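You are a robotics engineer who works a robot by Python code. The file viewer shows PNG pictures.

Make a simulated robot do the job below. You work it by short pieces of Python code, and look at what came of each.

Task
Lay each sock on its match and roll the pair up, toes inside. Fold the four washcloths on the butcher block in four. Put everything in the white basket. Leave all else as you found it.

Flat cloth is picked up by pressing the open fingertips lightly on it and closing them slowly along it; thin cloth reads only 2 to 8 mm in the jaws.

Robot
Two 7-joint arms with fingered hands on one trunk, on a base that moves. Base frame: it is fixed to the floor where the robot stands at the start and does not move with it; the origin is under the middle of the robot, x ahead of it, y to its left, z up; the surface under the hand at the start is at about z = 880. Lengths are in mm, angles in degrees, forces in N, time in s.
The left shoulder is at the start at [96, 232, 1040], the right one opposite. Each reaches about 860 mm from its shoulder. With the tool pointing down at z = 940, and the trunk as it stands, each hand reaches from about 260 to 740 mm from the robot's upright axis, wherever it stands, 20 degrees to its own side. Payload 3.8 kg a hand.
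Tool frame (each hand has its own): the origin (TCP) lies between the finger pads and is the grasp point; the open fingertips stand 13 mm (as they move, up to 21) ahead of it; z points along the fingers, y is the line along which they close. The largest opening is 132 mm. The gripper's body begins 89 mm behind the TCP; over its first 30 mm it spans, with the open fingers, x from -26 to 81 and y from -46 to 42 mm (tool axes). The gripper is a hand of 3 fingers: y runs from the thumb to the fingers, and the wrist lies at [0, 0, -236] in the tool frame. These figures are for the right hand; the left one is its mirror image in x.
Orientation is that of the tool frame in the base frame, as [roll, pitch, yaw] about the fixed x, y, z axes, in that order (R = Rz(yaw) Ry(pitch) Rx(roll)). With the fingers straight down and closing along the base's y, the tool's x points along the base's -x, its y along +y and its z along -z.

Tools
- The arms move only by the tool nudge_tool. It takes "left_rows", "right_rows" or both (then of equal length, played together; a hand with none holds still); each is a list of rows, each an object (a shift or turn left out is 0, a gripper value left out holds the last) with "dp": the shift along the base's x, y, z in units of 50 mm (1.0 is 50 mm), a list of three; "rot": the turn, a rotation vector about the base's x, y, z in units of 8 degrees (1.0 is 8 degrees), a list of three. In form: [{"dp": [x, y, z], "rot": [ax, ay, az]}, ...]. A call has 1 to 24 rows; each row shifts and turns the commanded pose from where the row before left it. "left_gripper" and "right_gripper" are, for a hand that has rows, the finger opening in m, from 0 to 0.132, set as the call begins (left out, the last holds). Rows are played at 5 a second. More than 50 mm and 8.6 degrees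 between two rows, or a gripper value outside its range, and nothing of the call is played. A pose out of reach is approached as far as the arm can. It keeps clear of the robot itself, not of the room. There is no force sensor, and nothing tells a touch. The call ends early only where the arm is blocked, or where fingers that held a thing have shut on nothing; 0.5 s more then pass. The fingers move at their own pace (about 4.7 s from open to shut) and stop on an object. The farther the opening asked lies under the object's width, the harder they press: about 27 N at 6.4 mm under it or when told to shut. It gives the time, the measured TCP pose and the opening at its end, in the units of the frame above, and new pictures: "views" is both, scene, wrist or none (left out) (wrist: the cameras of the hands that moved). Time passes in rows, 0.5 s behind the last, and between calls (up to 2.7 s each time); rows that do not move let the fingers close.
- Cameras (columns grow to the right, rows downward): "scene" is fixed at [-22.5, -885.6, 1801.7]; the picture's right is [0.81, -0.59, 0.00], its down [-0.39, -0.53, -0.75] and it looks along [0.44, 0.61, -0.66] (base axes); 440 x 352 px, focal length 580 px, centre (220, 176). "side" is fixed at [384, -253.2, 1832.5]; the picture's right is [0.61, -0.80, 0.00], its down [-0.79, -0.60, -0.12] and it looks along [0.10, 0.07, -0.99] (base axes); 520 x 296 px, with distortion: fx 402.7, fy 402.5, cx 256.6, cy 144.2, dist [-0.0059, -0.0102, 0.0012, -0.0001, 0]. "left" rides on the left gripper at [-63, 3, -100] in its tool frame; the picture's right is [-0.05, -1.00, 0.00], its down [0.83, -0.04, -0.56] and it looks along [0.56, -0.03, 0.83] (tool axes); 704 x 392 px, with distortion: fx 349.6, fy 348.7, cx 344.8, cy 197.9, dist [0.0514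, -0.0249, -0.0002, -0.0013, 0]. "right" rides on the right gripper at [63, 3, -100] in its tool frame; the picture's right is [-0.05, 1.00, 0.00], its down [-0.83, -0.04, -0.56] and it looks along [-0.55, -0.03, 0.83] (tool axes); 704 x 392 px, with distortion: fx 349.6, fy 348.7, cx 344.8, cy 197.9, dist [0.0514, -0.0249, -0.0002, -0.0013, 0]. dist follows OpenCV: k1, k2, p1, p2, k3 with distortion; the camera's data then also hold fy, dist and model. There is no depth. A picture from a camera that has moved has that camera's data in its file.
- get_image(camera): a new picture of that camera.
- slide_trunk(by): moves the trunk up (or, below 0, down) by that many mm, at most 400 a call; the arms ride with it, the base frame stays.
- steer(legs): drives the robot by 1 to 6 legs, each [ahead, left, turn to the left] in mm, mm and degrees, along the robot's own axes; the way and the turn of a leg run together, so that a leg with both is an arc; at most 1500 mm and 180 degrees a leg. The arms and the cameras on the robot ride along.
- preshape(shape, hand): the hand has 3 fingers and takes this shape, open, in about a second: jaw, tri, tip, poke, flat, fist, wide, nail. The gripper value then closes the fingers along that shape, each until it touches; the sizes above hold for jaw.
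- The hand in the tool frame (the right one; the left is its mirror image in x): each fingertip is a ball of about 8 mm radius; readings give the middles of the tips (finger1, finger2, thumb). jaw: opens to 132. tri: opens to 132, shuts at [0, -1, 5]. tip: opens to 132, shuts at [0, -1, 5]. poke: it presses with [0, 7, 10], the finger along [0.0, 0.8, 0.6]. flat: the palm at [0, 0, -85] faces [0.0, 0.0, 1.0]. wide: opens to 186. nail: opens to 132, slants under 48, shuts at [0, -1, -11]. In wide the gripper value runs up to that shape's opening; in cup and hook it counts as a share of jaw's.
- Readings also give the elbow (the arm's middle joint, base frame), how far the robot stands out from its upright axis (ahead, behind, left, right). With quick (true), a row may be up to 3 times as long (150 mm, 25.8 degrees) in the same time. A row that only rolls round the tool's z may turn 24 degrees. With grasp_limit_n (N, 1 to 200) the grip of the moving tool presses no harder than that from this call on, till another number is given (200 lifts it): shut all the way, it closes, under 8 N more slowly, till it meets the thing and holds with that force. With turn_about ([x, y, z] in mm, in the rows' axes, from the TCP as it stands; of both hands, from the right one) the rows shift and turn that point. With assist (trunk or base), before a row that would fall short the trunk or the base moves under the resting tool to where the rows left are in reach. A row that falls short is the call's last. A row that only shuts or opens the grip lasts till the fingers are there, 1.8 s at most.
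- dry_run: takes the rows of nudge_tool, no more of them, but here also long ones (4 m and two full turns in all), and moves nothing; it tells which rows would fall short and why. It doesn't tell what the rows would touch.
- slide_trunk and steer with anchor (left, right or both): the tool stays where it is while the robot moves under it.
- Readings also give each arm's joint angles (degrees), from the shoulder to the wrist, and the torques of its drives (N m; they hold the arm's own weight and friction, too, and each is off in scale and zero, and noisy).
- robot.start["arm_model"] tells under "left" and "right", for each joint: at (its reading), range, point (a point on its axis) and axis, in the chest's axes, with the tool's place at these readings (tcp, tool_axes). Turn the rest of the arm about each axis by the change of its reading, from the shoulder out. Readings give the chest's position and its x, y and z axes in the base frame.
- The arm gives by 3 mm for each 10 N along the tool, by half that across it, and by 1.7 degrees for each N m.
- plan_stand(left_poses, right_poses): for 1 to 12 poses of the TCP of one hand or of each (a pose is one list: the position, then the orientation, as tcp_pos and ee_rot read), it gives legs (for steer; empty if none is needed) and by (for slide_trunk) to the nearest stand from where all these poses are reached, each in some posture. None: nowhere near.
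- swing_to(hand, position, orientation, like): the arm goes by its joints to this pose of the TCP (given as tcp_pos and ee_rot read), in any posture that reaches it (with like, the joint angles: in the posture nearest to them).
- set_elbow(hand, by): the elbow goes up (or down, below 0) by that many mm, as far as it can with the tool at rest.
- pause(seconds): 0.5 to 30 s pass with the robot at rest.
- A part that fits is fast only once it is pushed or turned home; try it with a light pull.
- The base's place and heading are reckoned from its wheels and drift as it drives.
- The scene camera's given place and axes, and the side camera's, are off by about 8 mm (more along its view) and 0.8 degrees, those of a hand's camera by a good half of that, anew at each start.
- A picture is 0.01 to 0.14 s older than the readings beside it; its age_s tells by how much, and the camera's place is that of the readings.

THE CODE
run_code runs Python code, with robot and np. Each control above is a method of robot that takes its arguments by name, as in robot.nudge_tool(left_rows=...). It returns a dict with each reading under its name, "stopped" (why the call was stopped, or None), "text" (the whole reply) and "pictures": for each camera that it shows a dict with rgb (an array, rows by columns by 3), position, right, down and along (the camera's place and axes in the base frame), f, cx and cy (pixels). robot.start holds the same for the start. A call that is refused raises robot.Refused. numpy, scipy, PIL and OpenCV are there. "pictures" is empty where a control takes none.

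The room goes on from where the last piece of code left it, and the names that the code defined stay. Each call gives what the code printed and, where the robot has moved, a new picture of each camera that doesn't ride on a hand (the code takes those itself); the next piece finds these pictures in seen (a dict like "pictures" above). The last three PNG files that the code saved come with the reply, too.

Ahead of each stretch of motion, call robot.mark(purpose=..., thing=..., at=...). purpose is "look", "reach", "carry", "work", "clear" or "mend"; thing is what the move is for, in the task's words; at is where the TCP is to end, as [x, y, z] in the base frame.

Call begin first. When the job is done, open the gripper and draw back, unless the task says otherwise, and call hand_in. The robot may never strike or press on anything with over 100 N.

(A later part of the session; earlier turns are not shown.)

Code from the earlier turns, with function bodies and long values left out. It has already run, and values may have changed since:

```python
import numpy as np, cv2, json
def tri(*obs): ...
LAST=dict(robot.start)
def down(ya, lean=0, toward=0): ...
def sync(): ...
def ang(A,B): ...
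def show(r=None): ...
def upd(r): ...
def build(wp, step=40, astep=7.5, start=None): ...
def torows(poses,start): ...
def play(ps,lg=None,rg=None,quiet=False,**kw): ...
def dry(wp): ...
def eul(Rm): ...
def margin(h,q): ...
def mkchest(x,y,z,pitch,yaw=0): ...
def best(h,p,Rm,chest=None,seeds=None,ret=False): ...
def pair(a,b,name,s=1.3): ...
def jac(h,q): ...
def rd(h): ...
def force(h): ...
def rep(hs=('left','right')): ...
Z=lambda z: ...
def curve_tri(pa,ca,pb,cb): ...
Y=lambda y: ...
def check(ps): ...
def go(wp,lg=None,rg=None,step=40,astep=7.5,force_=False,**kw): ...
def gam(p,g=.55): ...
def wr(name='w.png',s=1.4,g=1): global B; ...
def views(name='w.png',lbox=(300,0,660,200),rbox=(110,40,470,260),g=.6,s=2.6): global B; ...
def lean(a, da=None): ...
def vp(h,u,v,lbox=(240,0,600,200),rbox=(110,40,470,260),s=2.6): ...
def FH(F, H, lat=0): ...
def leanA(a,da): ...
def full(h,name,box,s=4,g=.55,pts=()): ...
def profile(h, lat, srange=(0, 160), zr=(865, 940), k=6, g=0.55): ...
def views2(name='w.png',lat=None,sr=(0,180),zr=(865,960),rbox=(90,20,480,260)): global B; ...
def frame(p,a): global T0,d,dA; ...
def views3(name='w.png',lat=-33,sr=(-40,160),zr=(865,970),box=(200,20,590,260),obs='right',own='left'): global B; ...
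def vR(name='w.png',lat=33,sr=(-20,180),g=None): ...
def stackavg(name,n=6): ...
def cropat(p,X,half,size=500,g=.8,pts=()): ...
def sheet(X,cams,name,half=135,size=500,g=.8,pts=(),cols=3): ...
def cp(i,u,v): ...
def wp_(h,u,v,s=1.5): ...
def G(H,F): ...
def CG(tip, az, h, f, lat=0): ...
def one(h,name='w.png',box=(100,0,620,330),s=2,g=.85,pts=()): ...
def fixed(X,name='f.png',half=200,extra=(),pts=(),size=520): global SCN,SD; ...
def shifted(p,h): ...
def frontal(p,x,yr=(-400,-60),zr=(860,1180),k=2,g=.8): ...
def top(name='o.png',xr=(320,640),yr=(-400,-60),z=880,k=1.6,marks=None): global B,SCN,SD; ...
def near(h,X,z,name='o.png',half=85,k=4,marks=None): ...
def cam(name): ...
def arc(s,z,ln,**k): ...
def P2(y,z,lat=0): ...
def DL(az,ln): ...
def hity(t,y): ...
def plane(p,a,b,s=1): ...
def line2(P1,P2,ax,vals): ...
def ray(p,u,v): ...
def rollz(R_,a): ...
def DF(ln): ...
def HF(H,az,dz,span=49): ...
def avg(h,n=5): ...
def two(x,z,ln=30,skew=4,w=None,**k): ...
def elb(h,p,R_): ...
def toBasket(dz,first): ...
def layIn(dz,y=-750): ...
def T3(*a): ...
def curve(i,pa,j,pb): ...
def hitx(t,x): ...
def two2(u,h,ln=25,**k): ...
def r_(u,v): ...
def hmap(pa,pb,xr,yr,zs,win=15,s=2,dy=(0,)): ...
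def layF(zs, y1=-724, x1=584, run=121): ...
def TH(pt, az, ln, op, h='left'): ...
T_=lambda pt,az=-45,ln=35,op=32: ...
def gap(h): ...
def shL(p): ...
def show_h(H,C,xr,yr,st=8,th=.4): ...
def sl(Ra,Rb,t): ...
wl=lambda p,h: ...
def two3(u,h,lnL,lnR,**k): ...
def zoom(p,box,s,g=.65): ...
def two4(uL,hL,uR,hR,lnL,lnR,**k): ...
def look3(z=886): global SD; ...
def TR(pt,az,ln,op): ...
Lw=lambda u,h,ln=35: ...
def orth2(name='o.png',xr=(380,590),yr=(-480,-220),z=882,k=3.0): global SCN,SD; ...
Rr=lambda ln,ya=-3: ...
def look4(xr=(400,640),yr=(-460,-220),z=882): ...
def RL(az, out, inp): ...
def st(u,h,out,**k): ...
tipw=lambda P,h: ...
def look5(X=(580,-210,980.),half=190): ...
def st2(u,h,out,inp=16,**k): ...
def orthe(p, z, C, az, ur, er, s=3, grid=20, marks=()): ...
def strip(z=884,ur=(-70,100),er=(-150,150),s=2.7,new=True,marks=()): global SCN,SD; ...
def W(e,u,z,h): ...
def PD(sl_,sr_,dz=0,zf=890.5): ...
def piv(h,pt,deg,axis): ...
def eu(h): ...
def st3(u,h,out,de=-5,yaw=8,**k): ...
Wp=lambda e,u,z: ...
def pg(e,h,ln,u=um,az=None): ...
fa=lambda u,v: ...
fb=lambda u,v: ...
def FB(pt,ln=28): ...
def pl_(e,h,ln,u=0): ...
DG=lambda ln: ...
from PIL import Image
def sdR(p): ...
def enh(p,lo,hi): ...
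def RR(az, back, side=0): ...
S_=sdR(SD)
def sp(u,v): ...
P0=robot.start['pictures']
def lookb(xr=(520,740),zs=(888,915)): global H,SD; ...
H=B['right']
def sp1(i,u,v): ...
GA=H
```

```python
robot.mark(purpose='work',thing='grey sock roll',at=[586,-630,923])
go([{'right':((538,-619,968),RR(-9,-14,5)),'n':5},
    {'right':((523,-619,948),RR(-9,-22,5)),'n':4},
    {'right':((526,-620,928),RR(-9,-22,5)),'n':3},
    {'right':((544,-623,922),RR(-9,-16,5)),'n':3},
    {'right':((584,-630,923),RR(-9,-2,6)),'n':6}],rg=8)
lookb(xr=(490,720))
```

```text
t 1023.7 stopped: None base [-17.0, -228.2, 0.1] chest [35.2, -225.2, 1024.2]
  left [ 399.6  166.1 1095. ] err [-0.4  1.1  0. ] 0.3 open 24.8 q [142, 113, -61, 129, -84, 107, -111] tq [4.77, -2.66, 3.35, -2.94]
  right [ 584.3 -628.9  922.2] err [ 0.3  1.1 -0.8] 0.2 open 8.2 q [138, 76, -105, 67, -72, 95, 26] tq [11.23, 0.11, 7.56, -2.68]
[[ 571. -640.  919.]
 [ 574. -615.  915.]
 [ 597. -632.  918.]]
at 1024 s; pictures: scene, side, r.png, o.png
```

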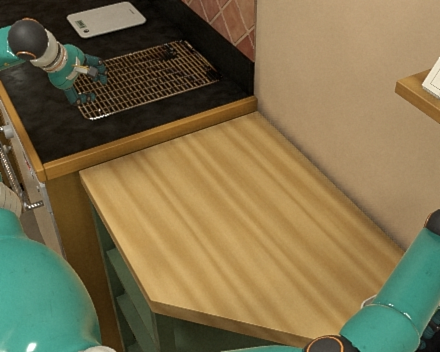

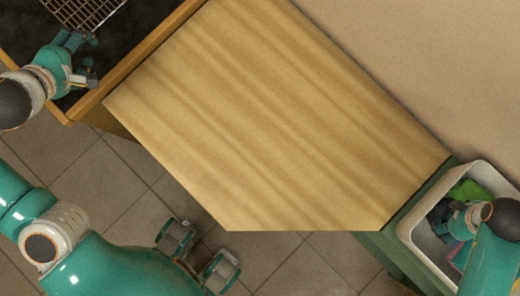

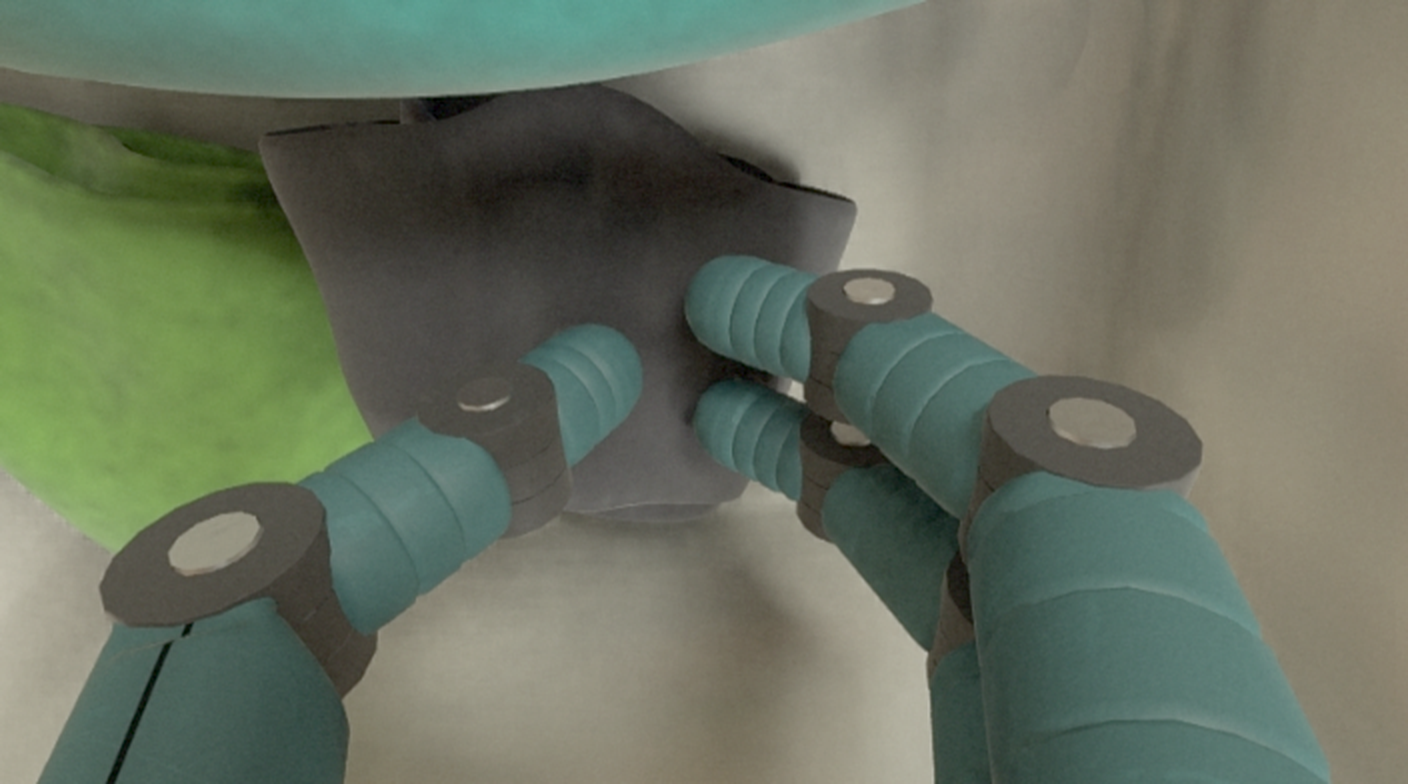

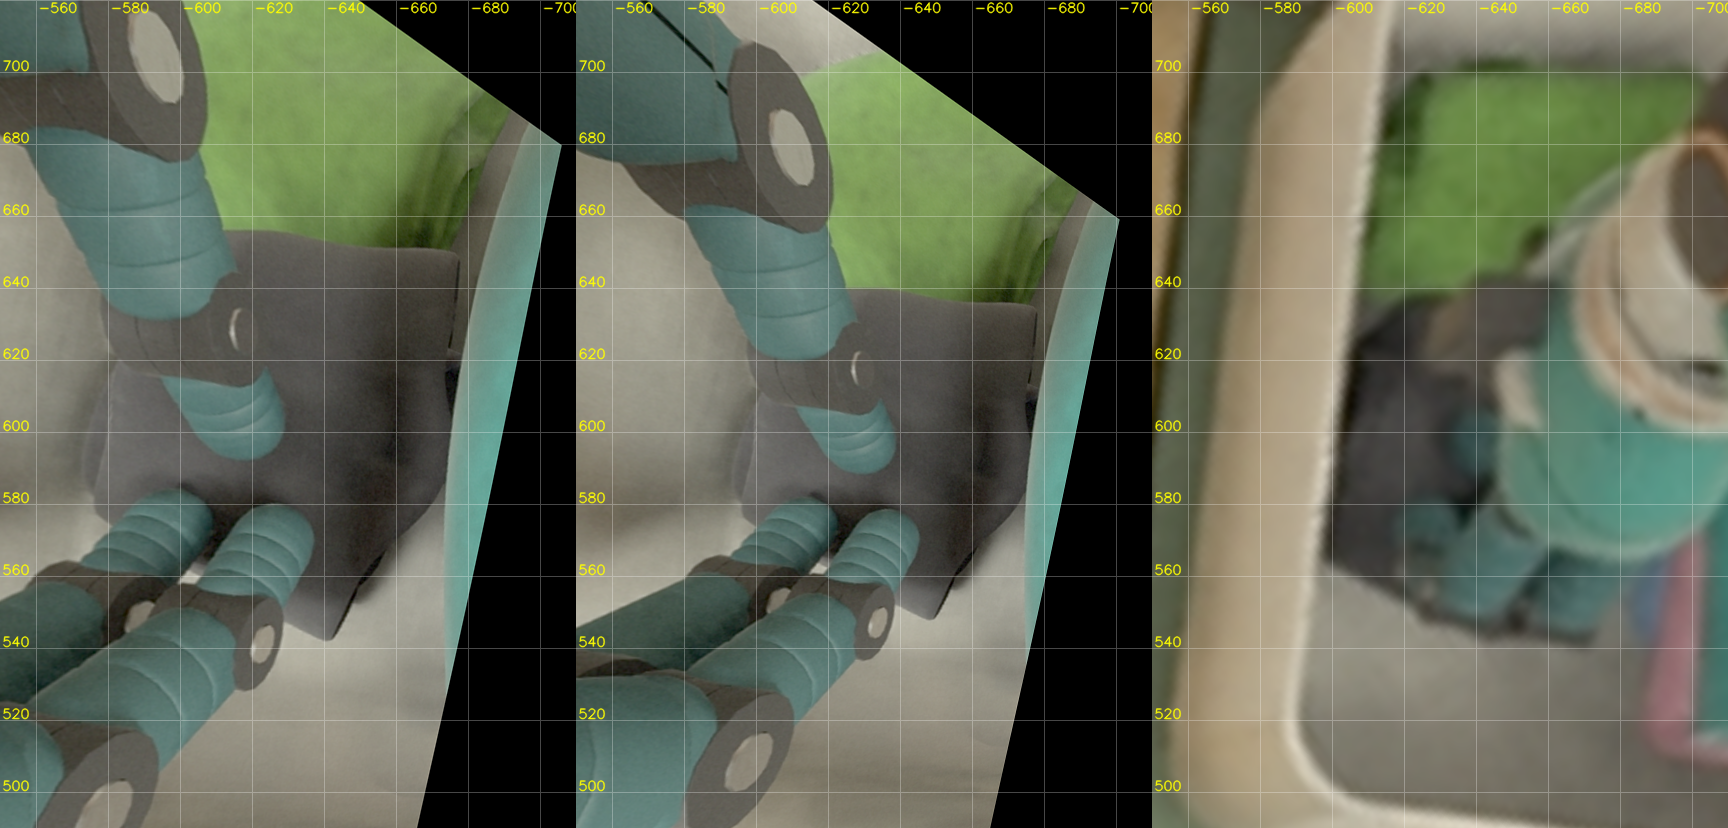

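```python
robot.mark(purpose='clear',thing='grey sock roll',at=[585,-650,1050])
go([{'right':((586,-630,960),RR(-9,2,4)),'n':3},{'right':((590,-655,1050),RR(-8,14,-4)),'n':4}],rg=60)
lookb(xr=(490,720))
```

```text
t 1025.7 stopped: None base [-17.0, -228.2, 0.1] chest [35.4, -225.3, 1023.2]
  left [ 399.7  166.2 1095. ] err [-0.3  1.2  0. ] 0.3 open 24.8 q [142, 113, -61, 129, -84, 107, -111] tq [4.75, -2.92, 3.56, -3.04]
  right [ 589.9 -653.8 1049.4] err [-0.1  1.2 -0.6] 0.4 open 59.5 q [150, 85, -99, 66, -72, 94, 20] tq [9.09, -2.04, 7.61, -1.6]
[[ 555. -660. 1035.]
 [ 556. -637. 1036.]
 [ 629. -659. 1055.]]
at 1026 s; pictures: scene, side, r.png, o.png
```

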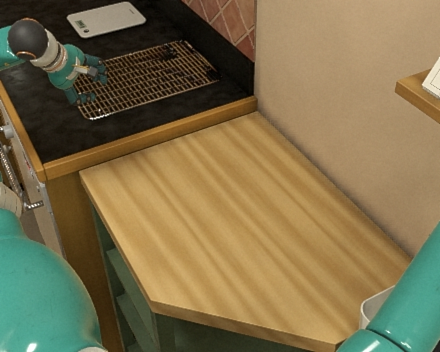

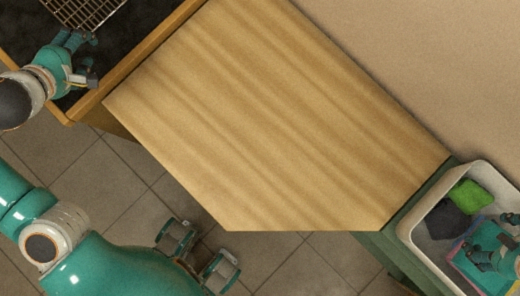

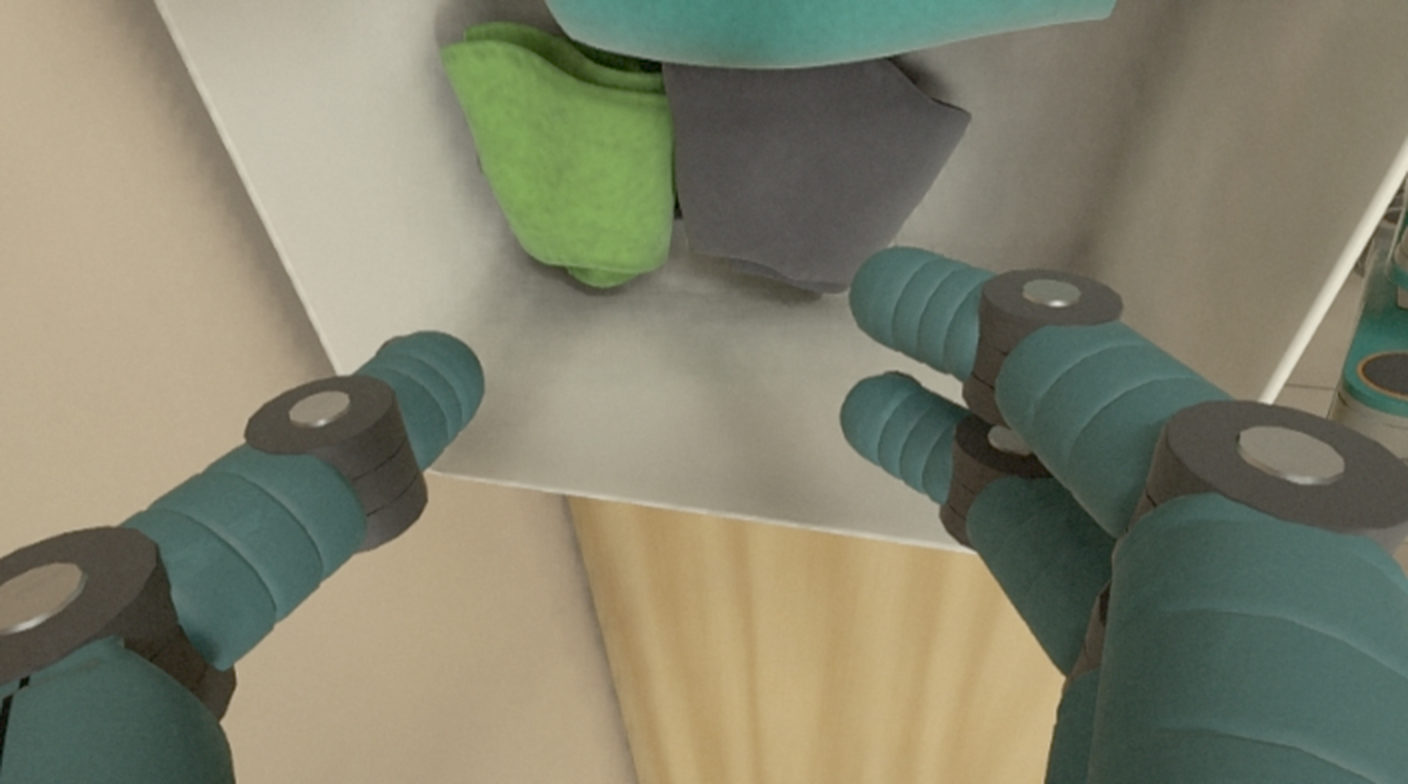

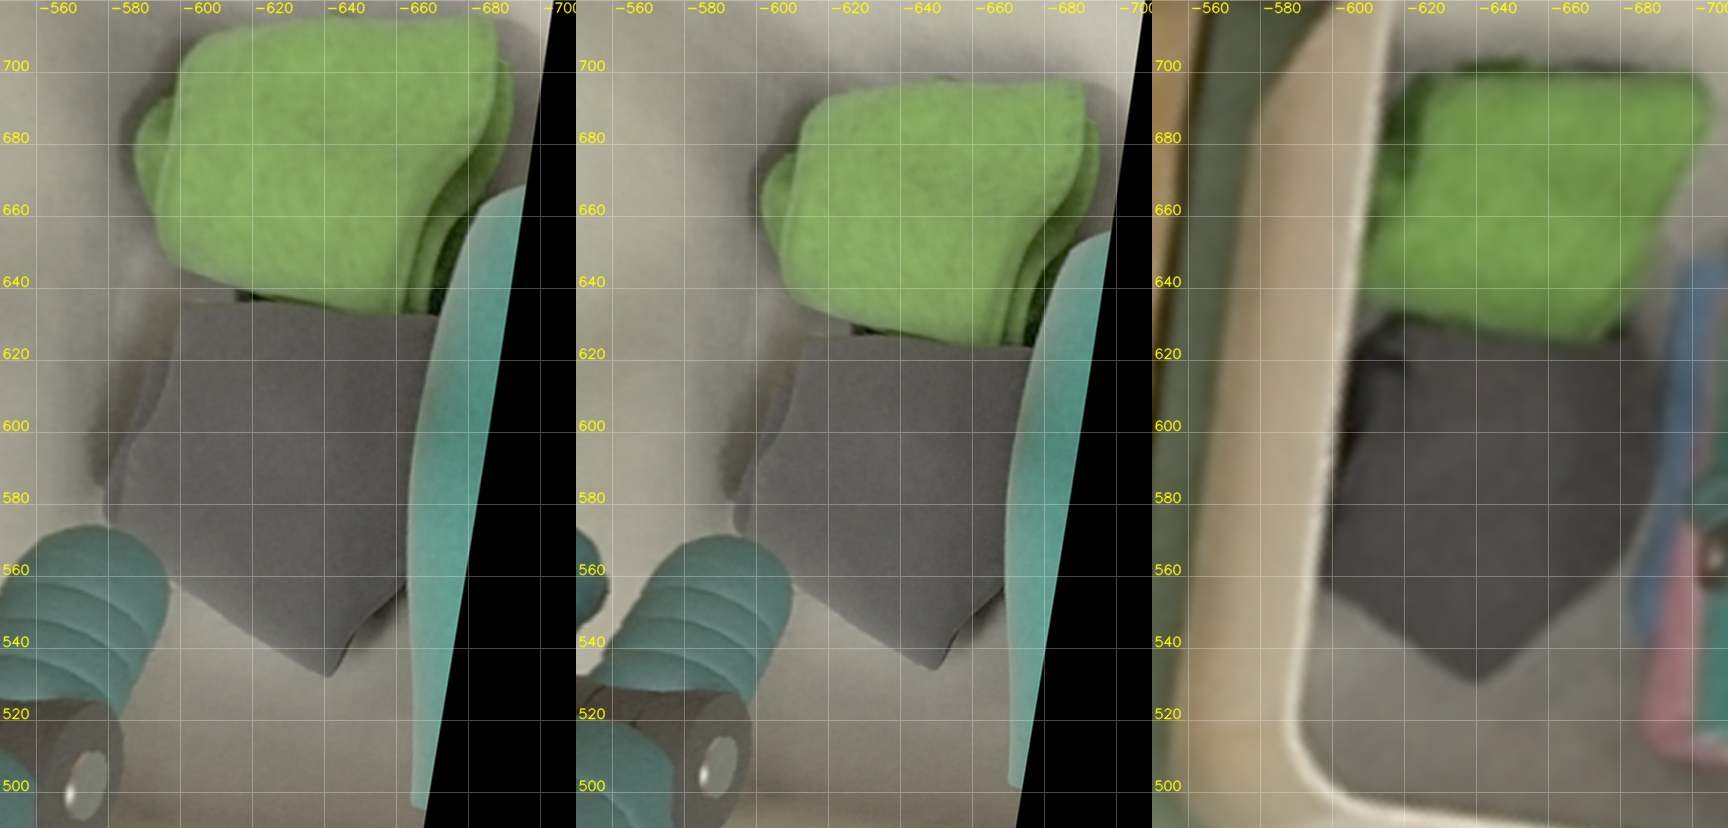

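```python
robot.mark(purpose='clear',thing='white basket',at=[450,-400,1070])
go([{'right':((565,-610,1078),RR(-8,28,0))},
    {'right':((450,-400,1070),down(165,30,-10))}],lg=90,rg=100,step=36)
SD=stackavg('side',12);SCN=stackavg('scene',8)
Image.fromarray(np.hstack([zoom(S_,(385,150,520,296),6,.7),zoom(SD,(385,150,520,296),6,.7)])).save('z.png')
Image.fromarray(np.hstack([cv2.resize(np.asarray(x).astype(np.uint8),(880,704),interpolation=cv2.INTER_CUBIC) for x in (P0['scene']['rgb'],SCN['rgb'])])).save('a.png')
Image.fromarray(np.hstack([cv2.resize(np.asarray(x).astype(np.uint8),(936,533),interpolation=cv2.INTER_CUBIC) for x in (P0['side']['rgb'],SD['rgb'])])).save('b.png')
```

```text
t 1028.1 stopped: None base [-17.0, -228.2, 0.1] chest [35.4, -225.2, 1023.1]
  left [ 399.5  166.  1095. ] err [-0.5  1.   0. ] 0.3 open 88.4 q [142, 113, -61, 129, -84, 107, -111] tq [4.74, -2.19, 3.36, -3.03]
  right [ 449.6 -398.4 1070. ] err [-0.4  1.6  0. ] 0.3 open 99.3 q [156, 78, -81, 122, -78, 98, 91] tq [7.57, -0.41, 7.02, -4.88]
at 1028 s; pictures: scene, side, z.png, a.png, b.png
```

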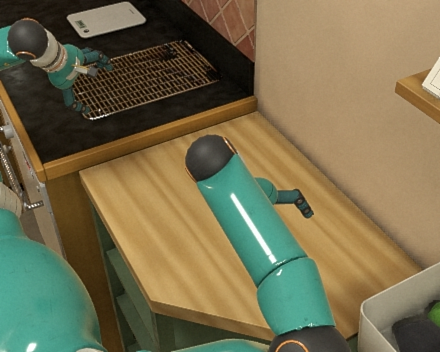

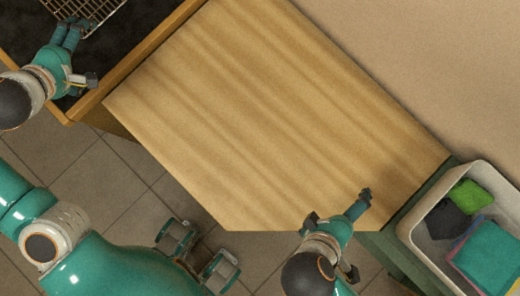

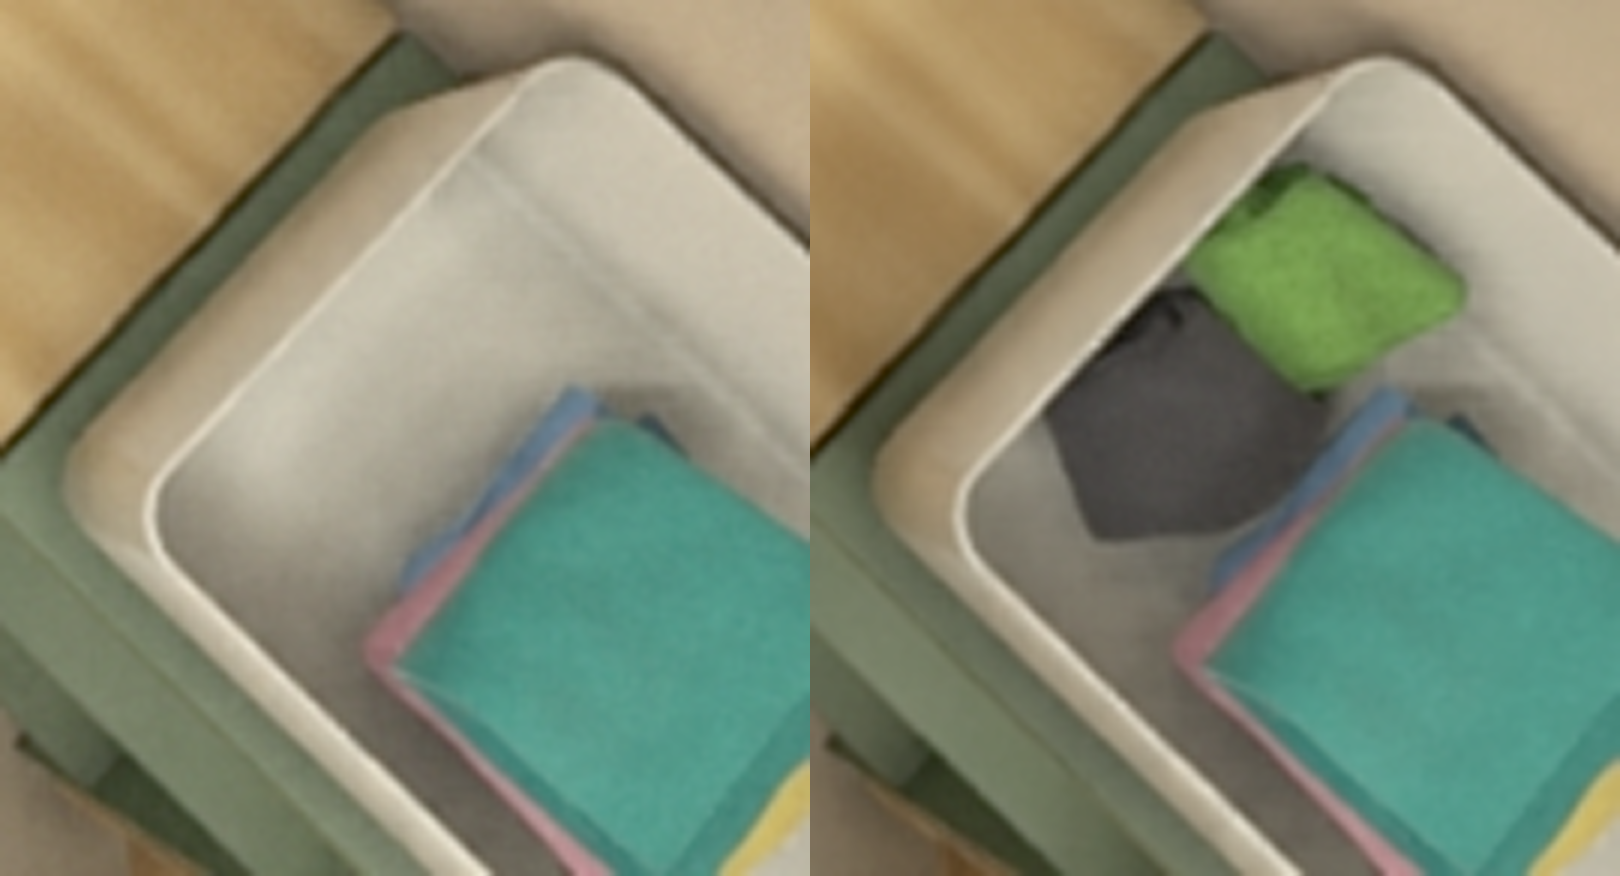

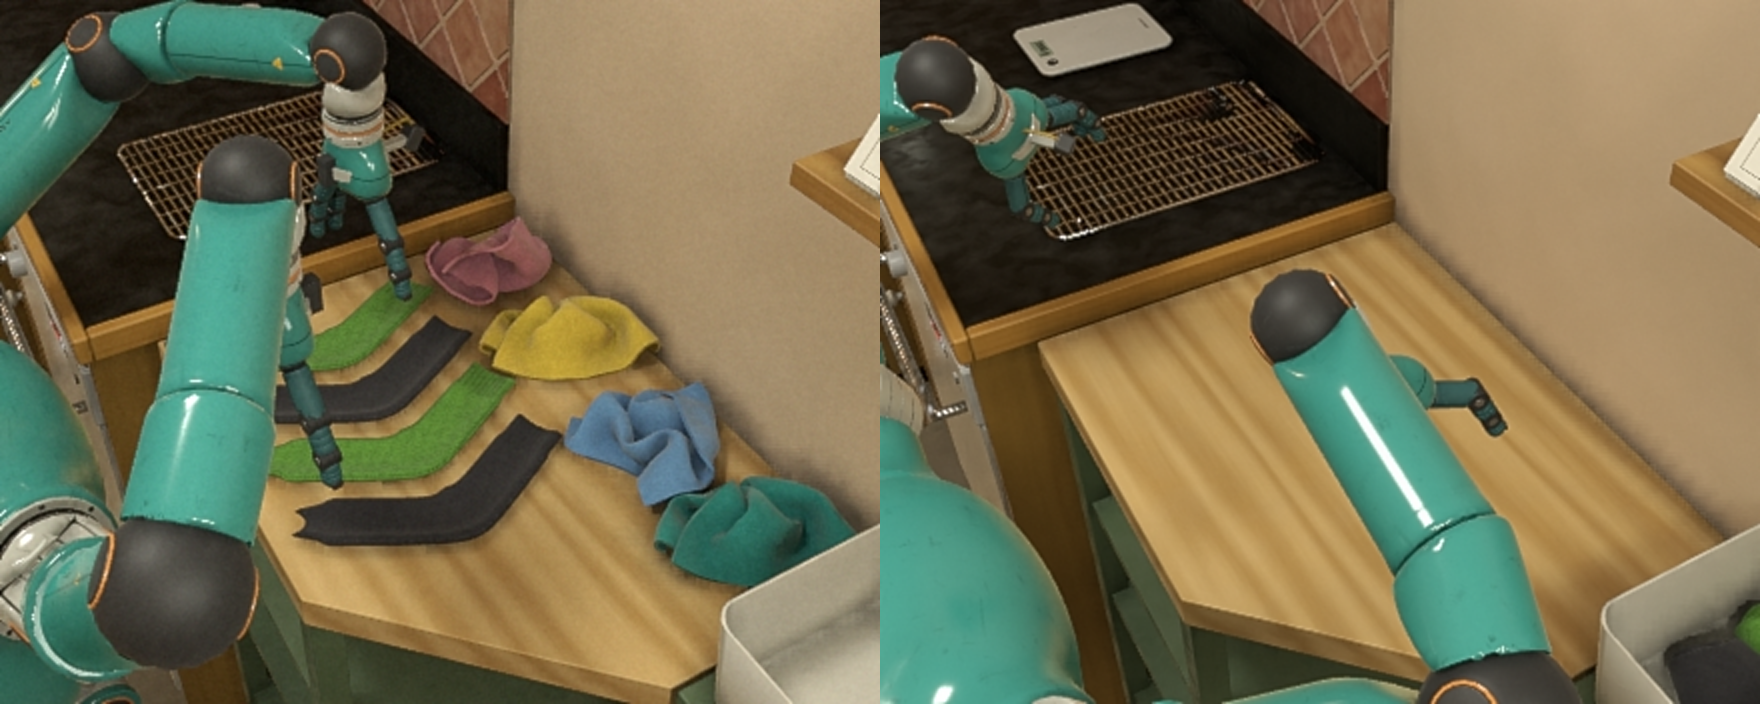

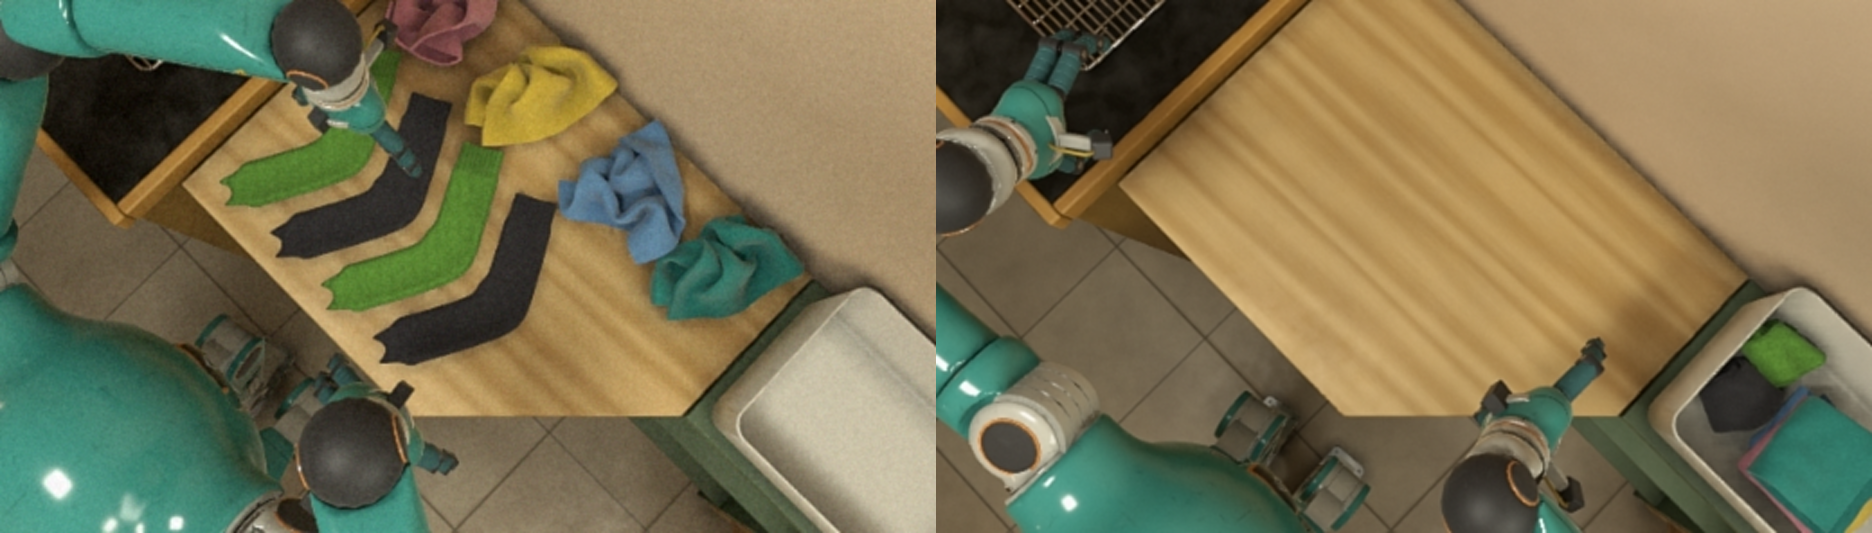

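```python
A_=SD
upd(robot.pause(seconds=5))
SD=stackavg('side',12)
box=(410,165,520,290)
a=zoom(A_,box,6,.55);b=zoom(SD,box,6,.55)
d=np.clip(np.abs(a.astype(float)-b.astype(float))*5,0,255).astype(np.uint8)
Image.fromarray(np.hstack([a,b,d])).save('z.png')
print(LAST['left_opening'],LAST['right_opening'])
```

```text
88.4 99.3
at 1033 s; pictures: scene, side, z.png
```

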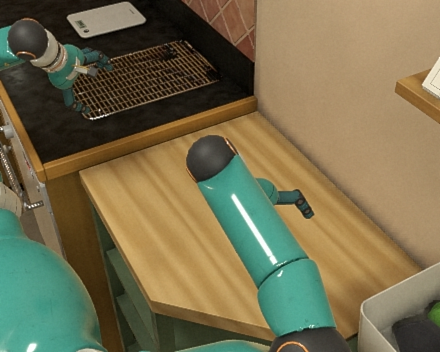

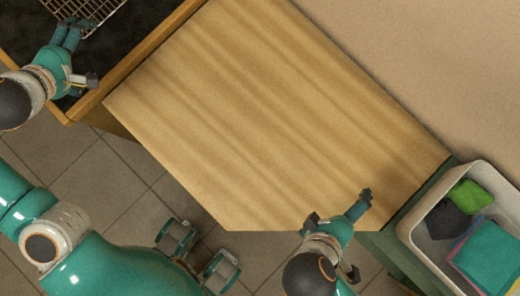

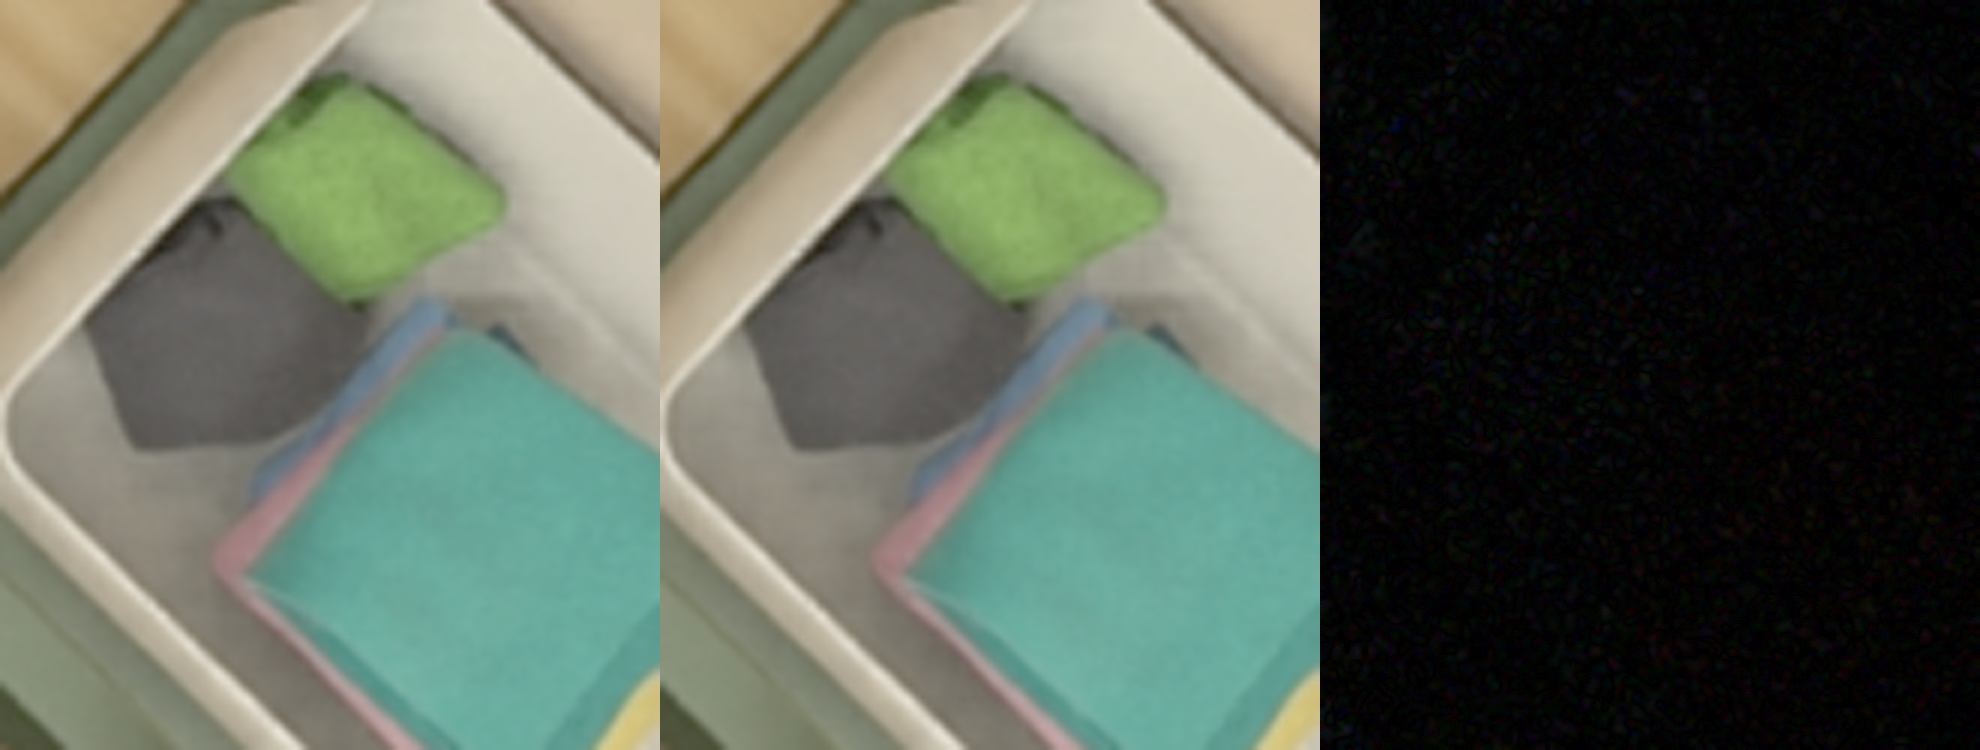

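Request:
hand_in()

```text
Handed in.
```

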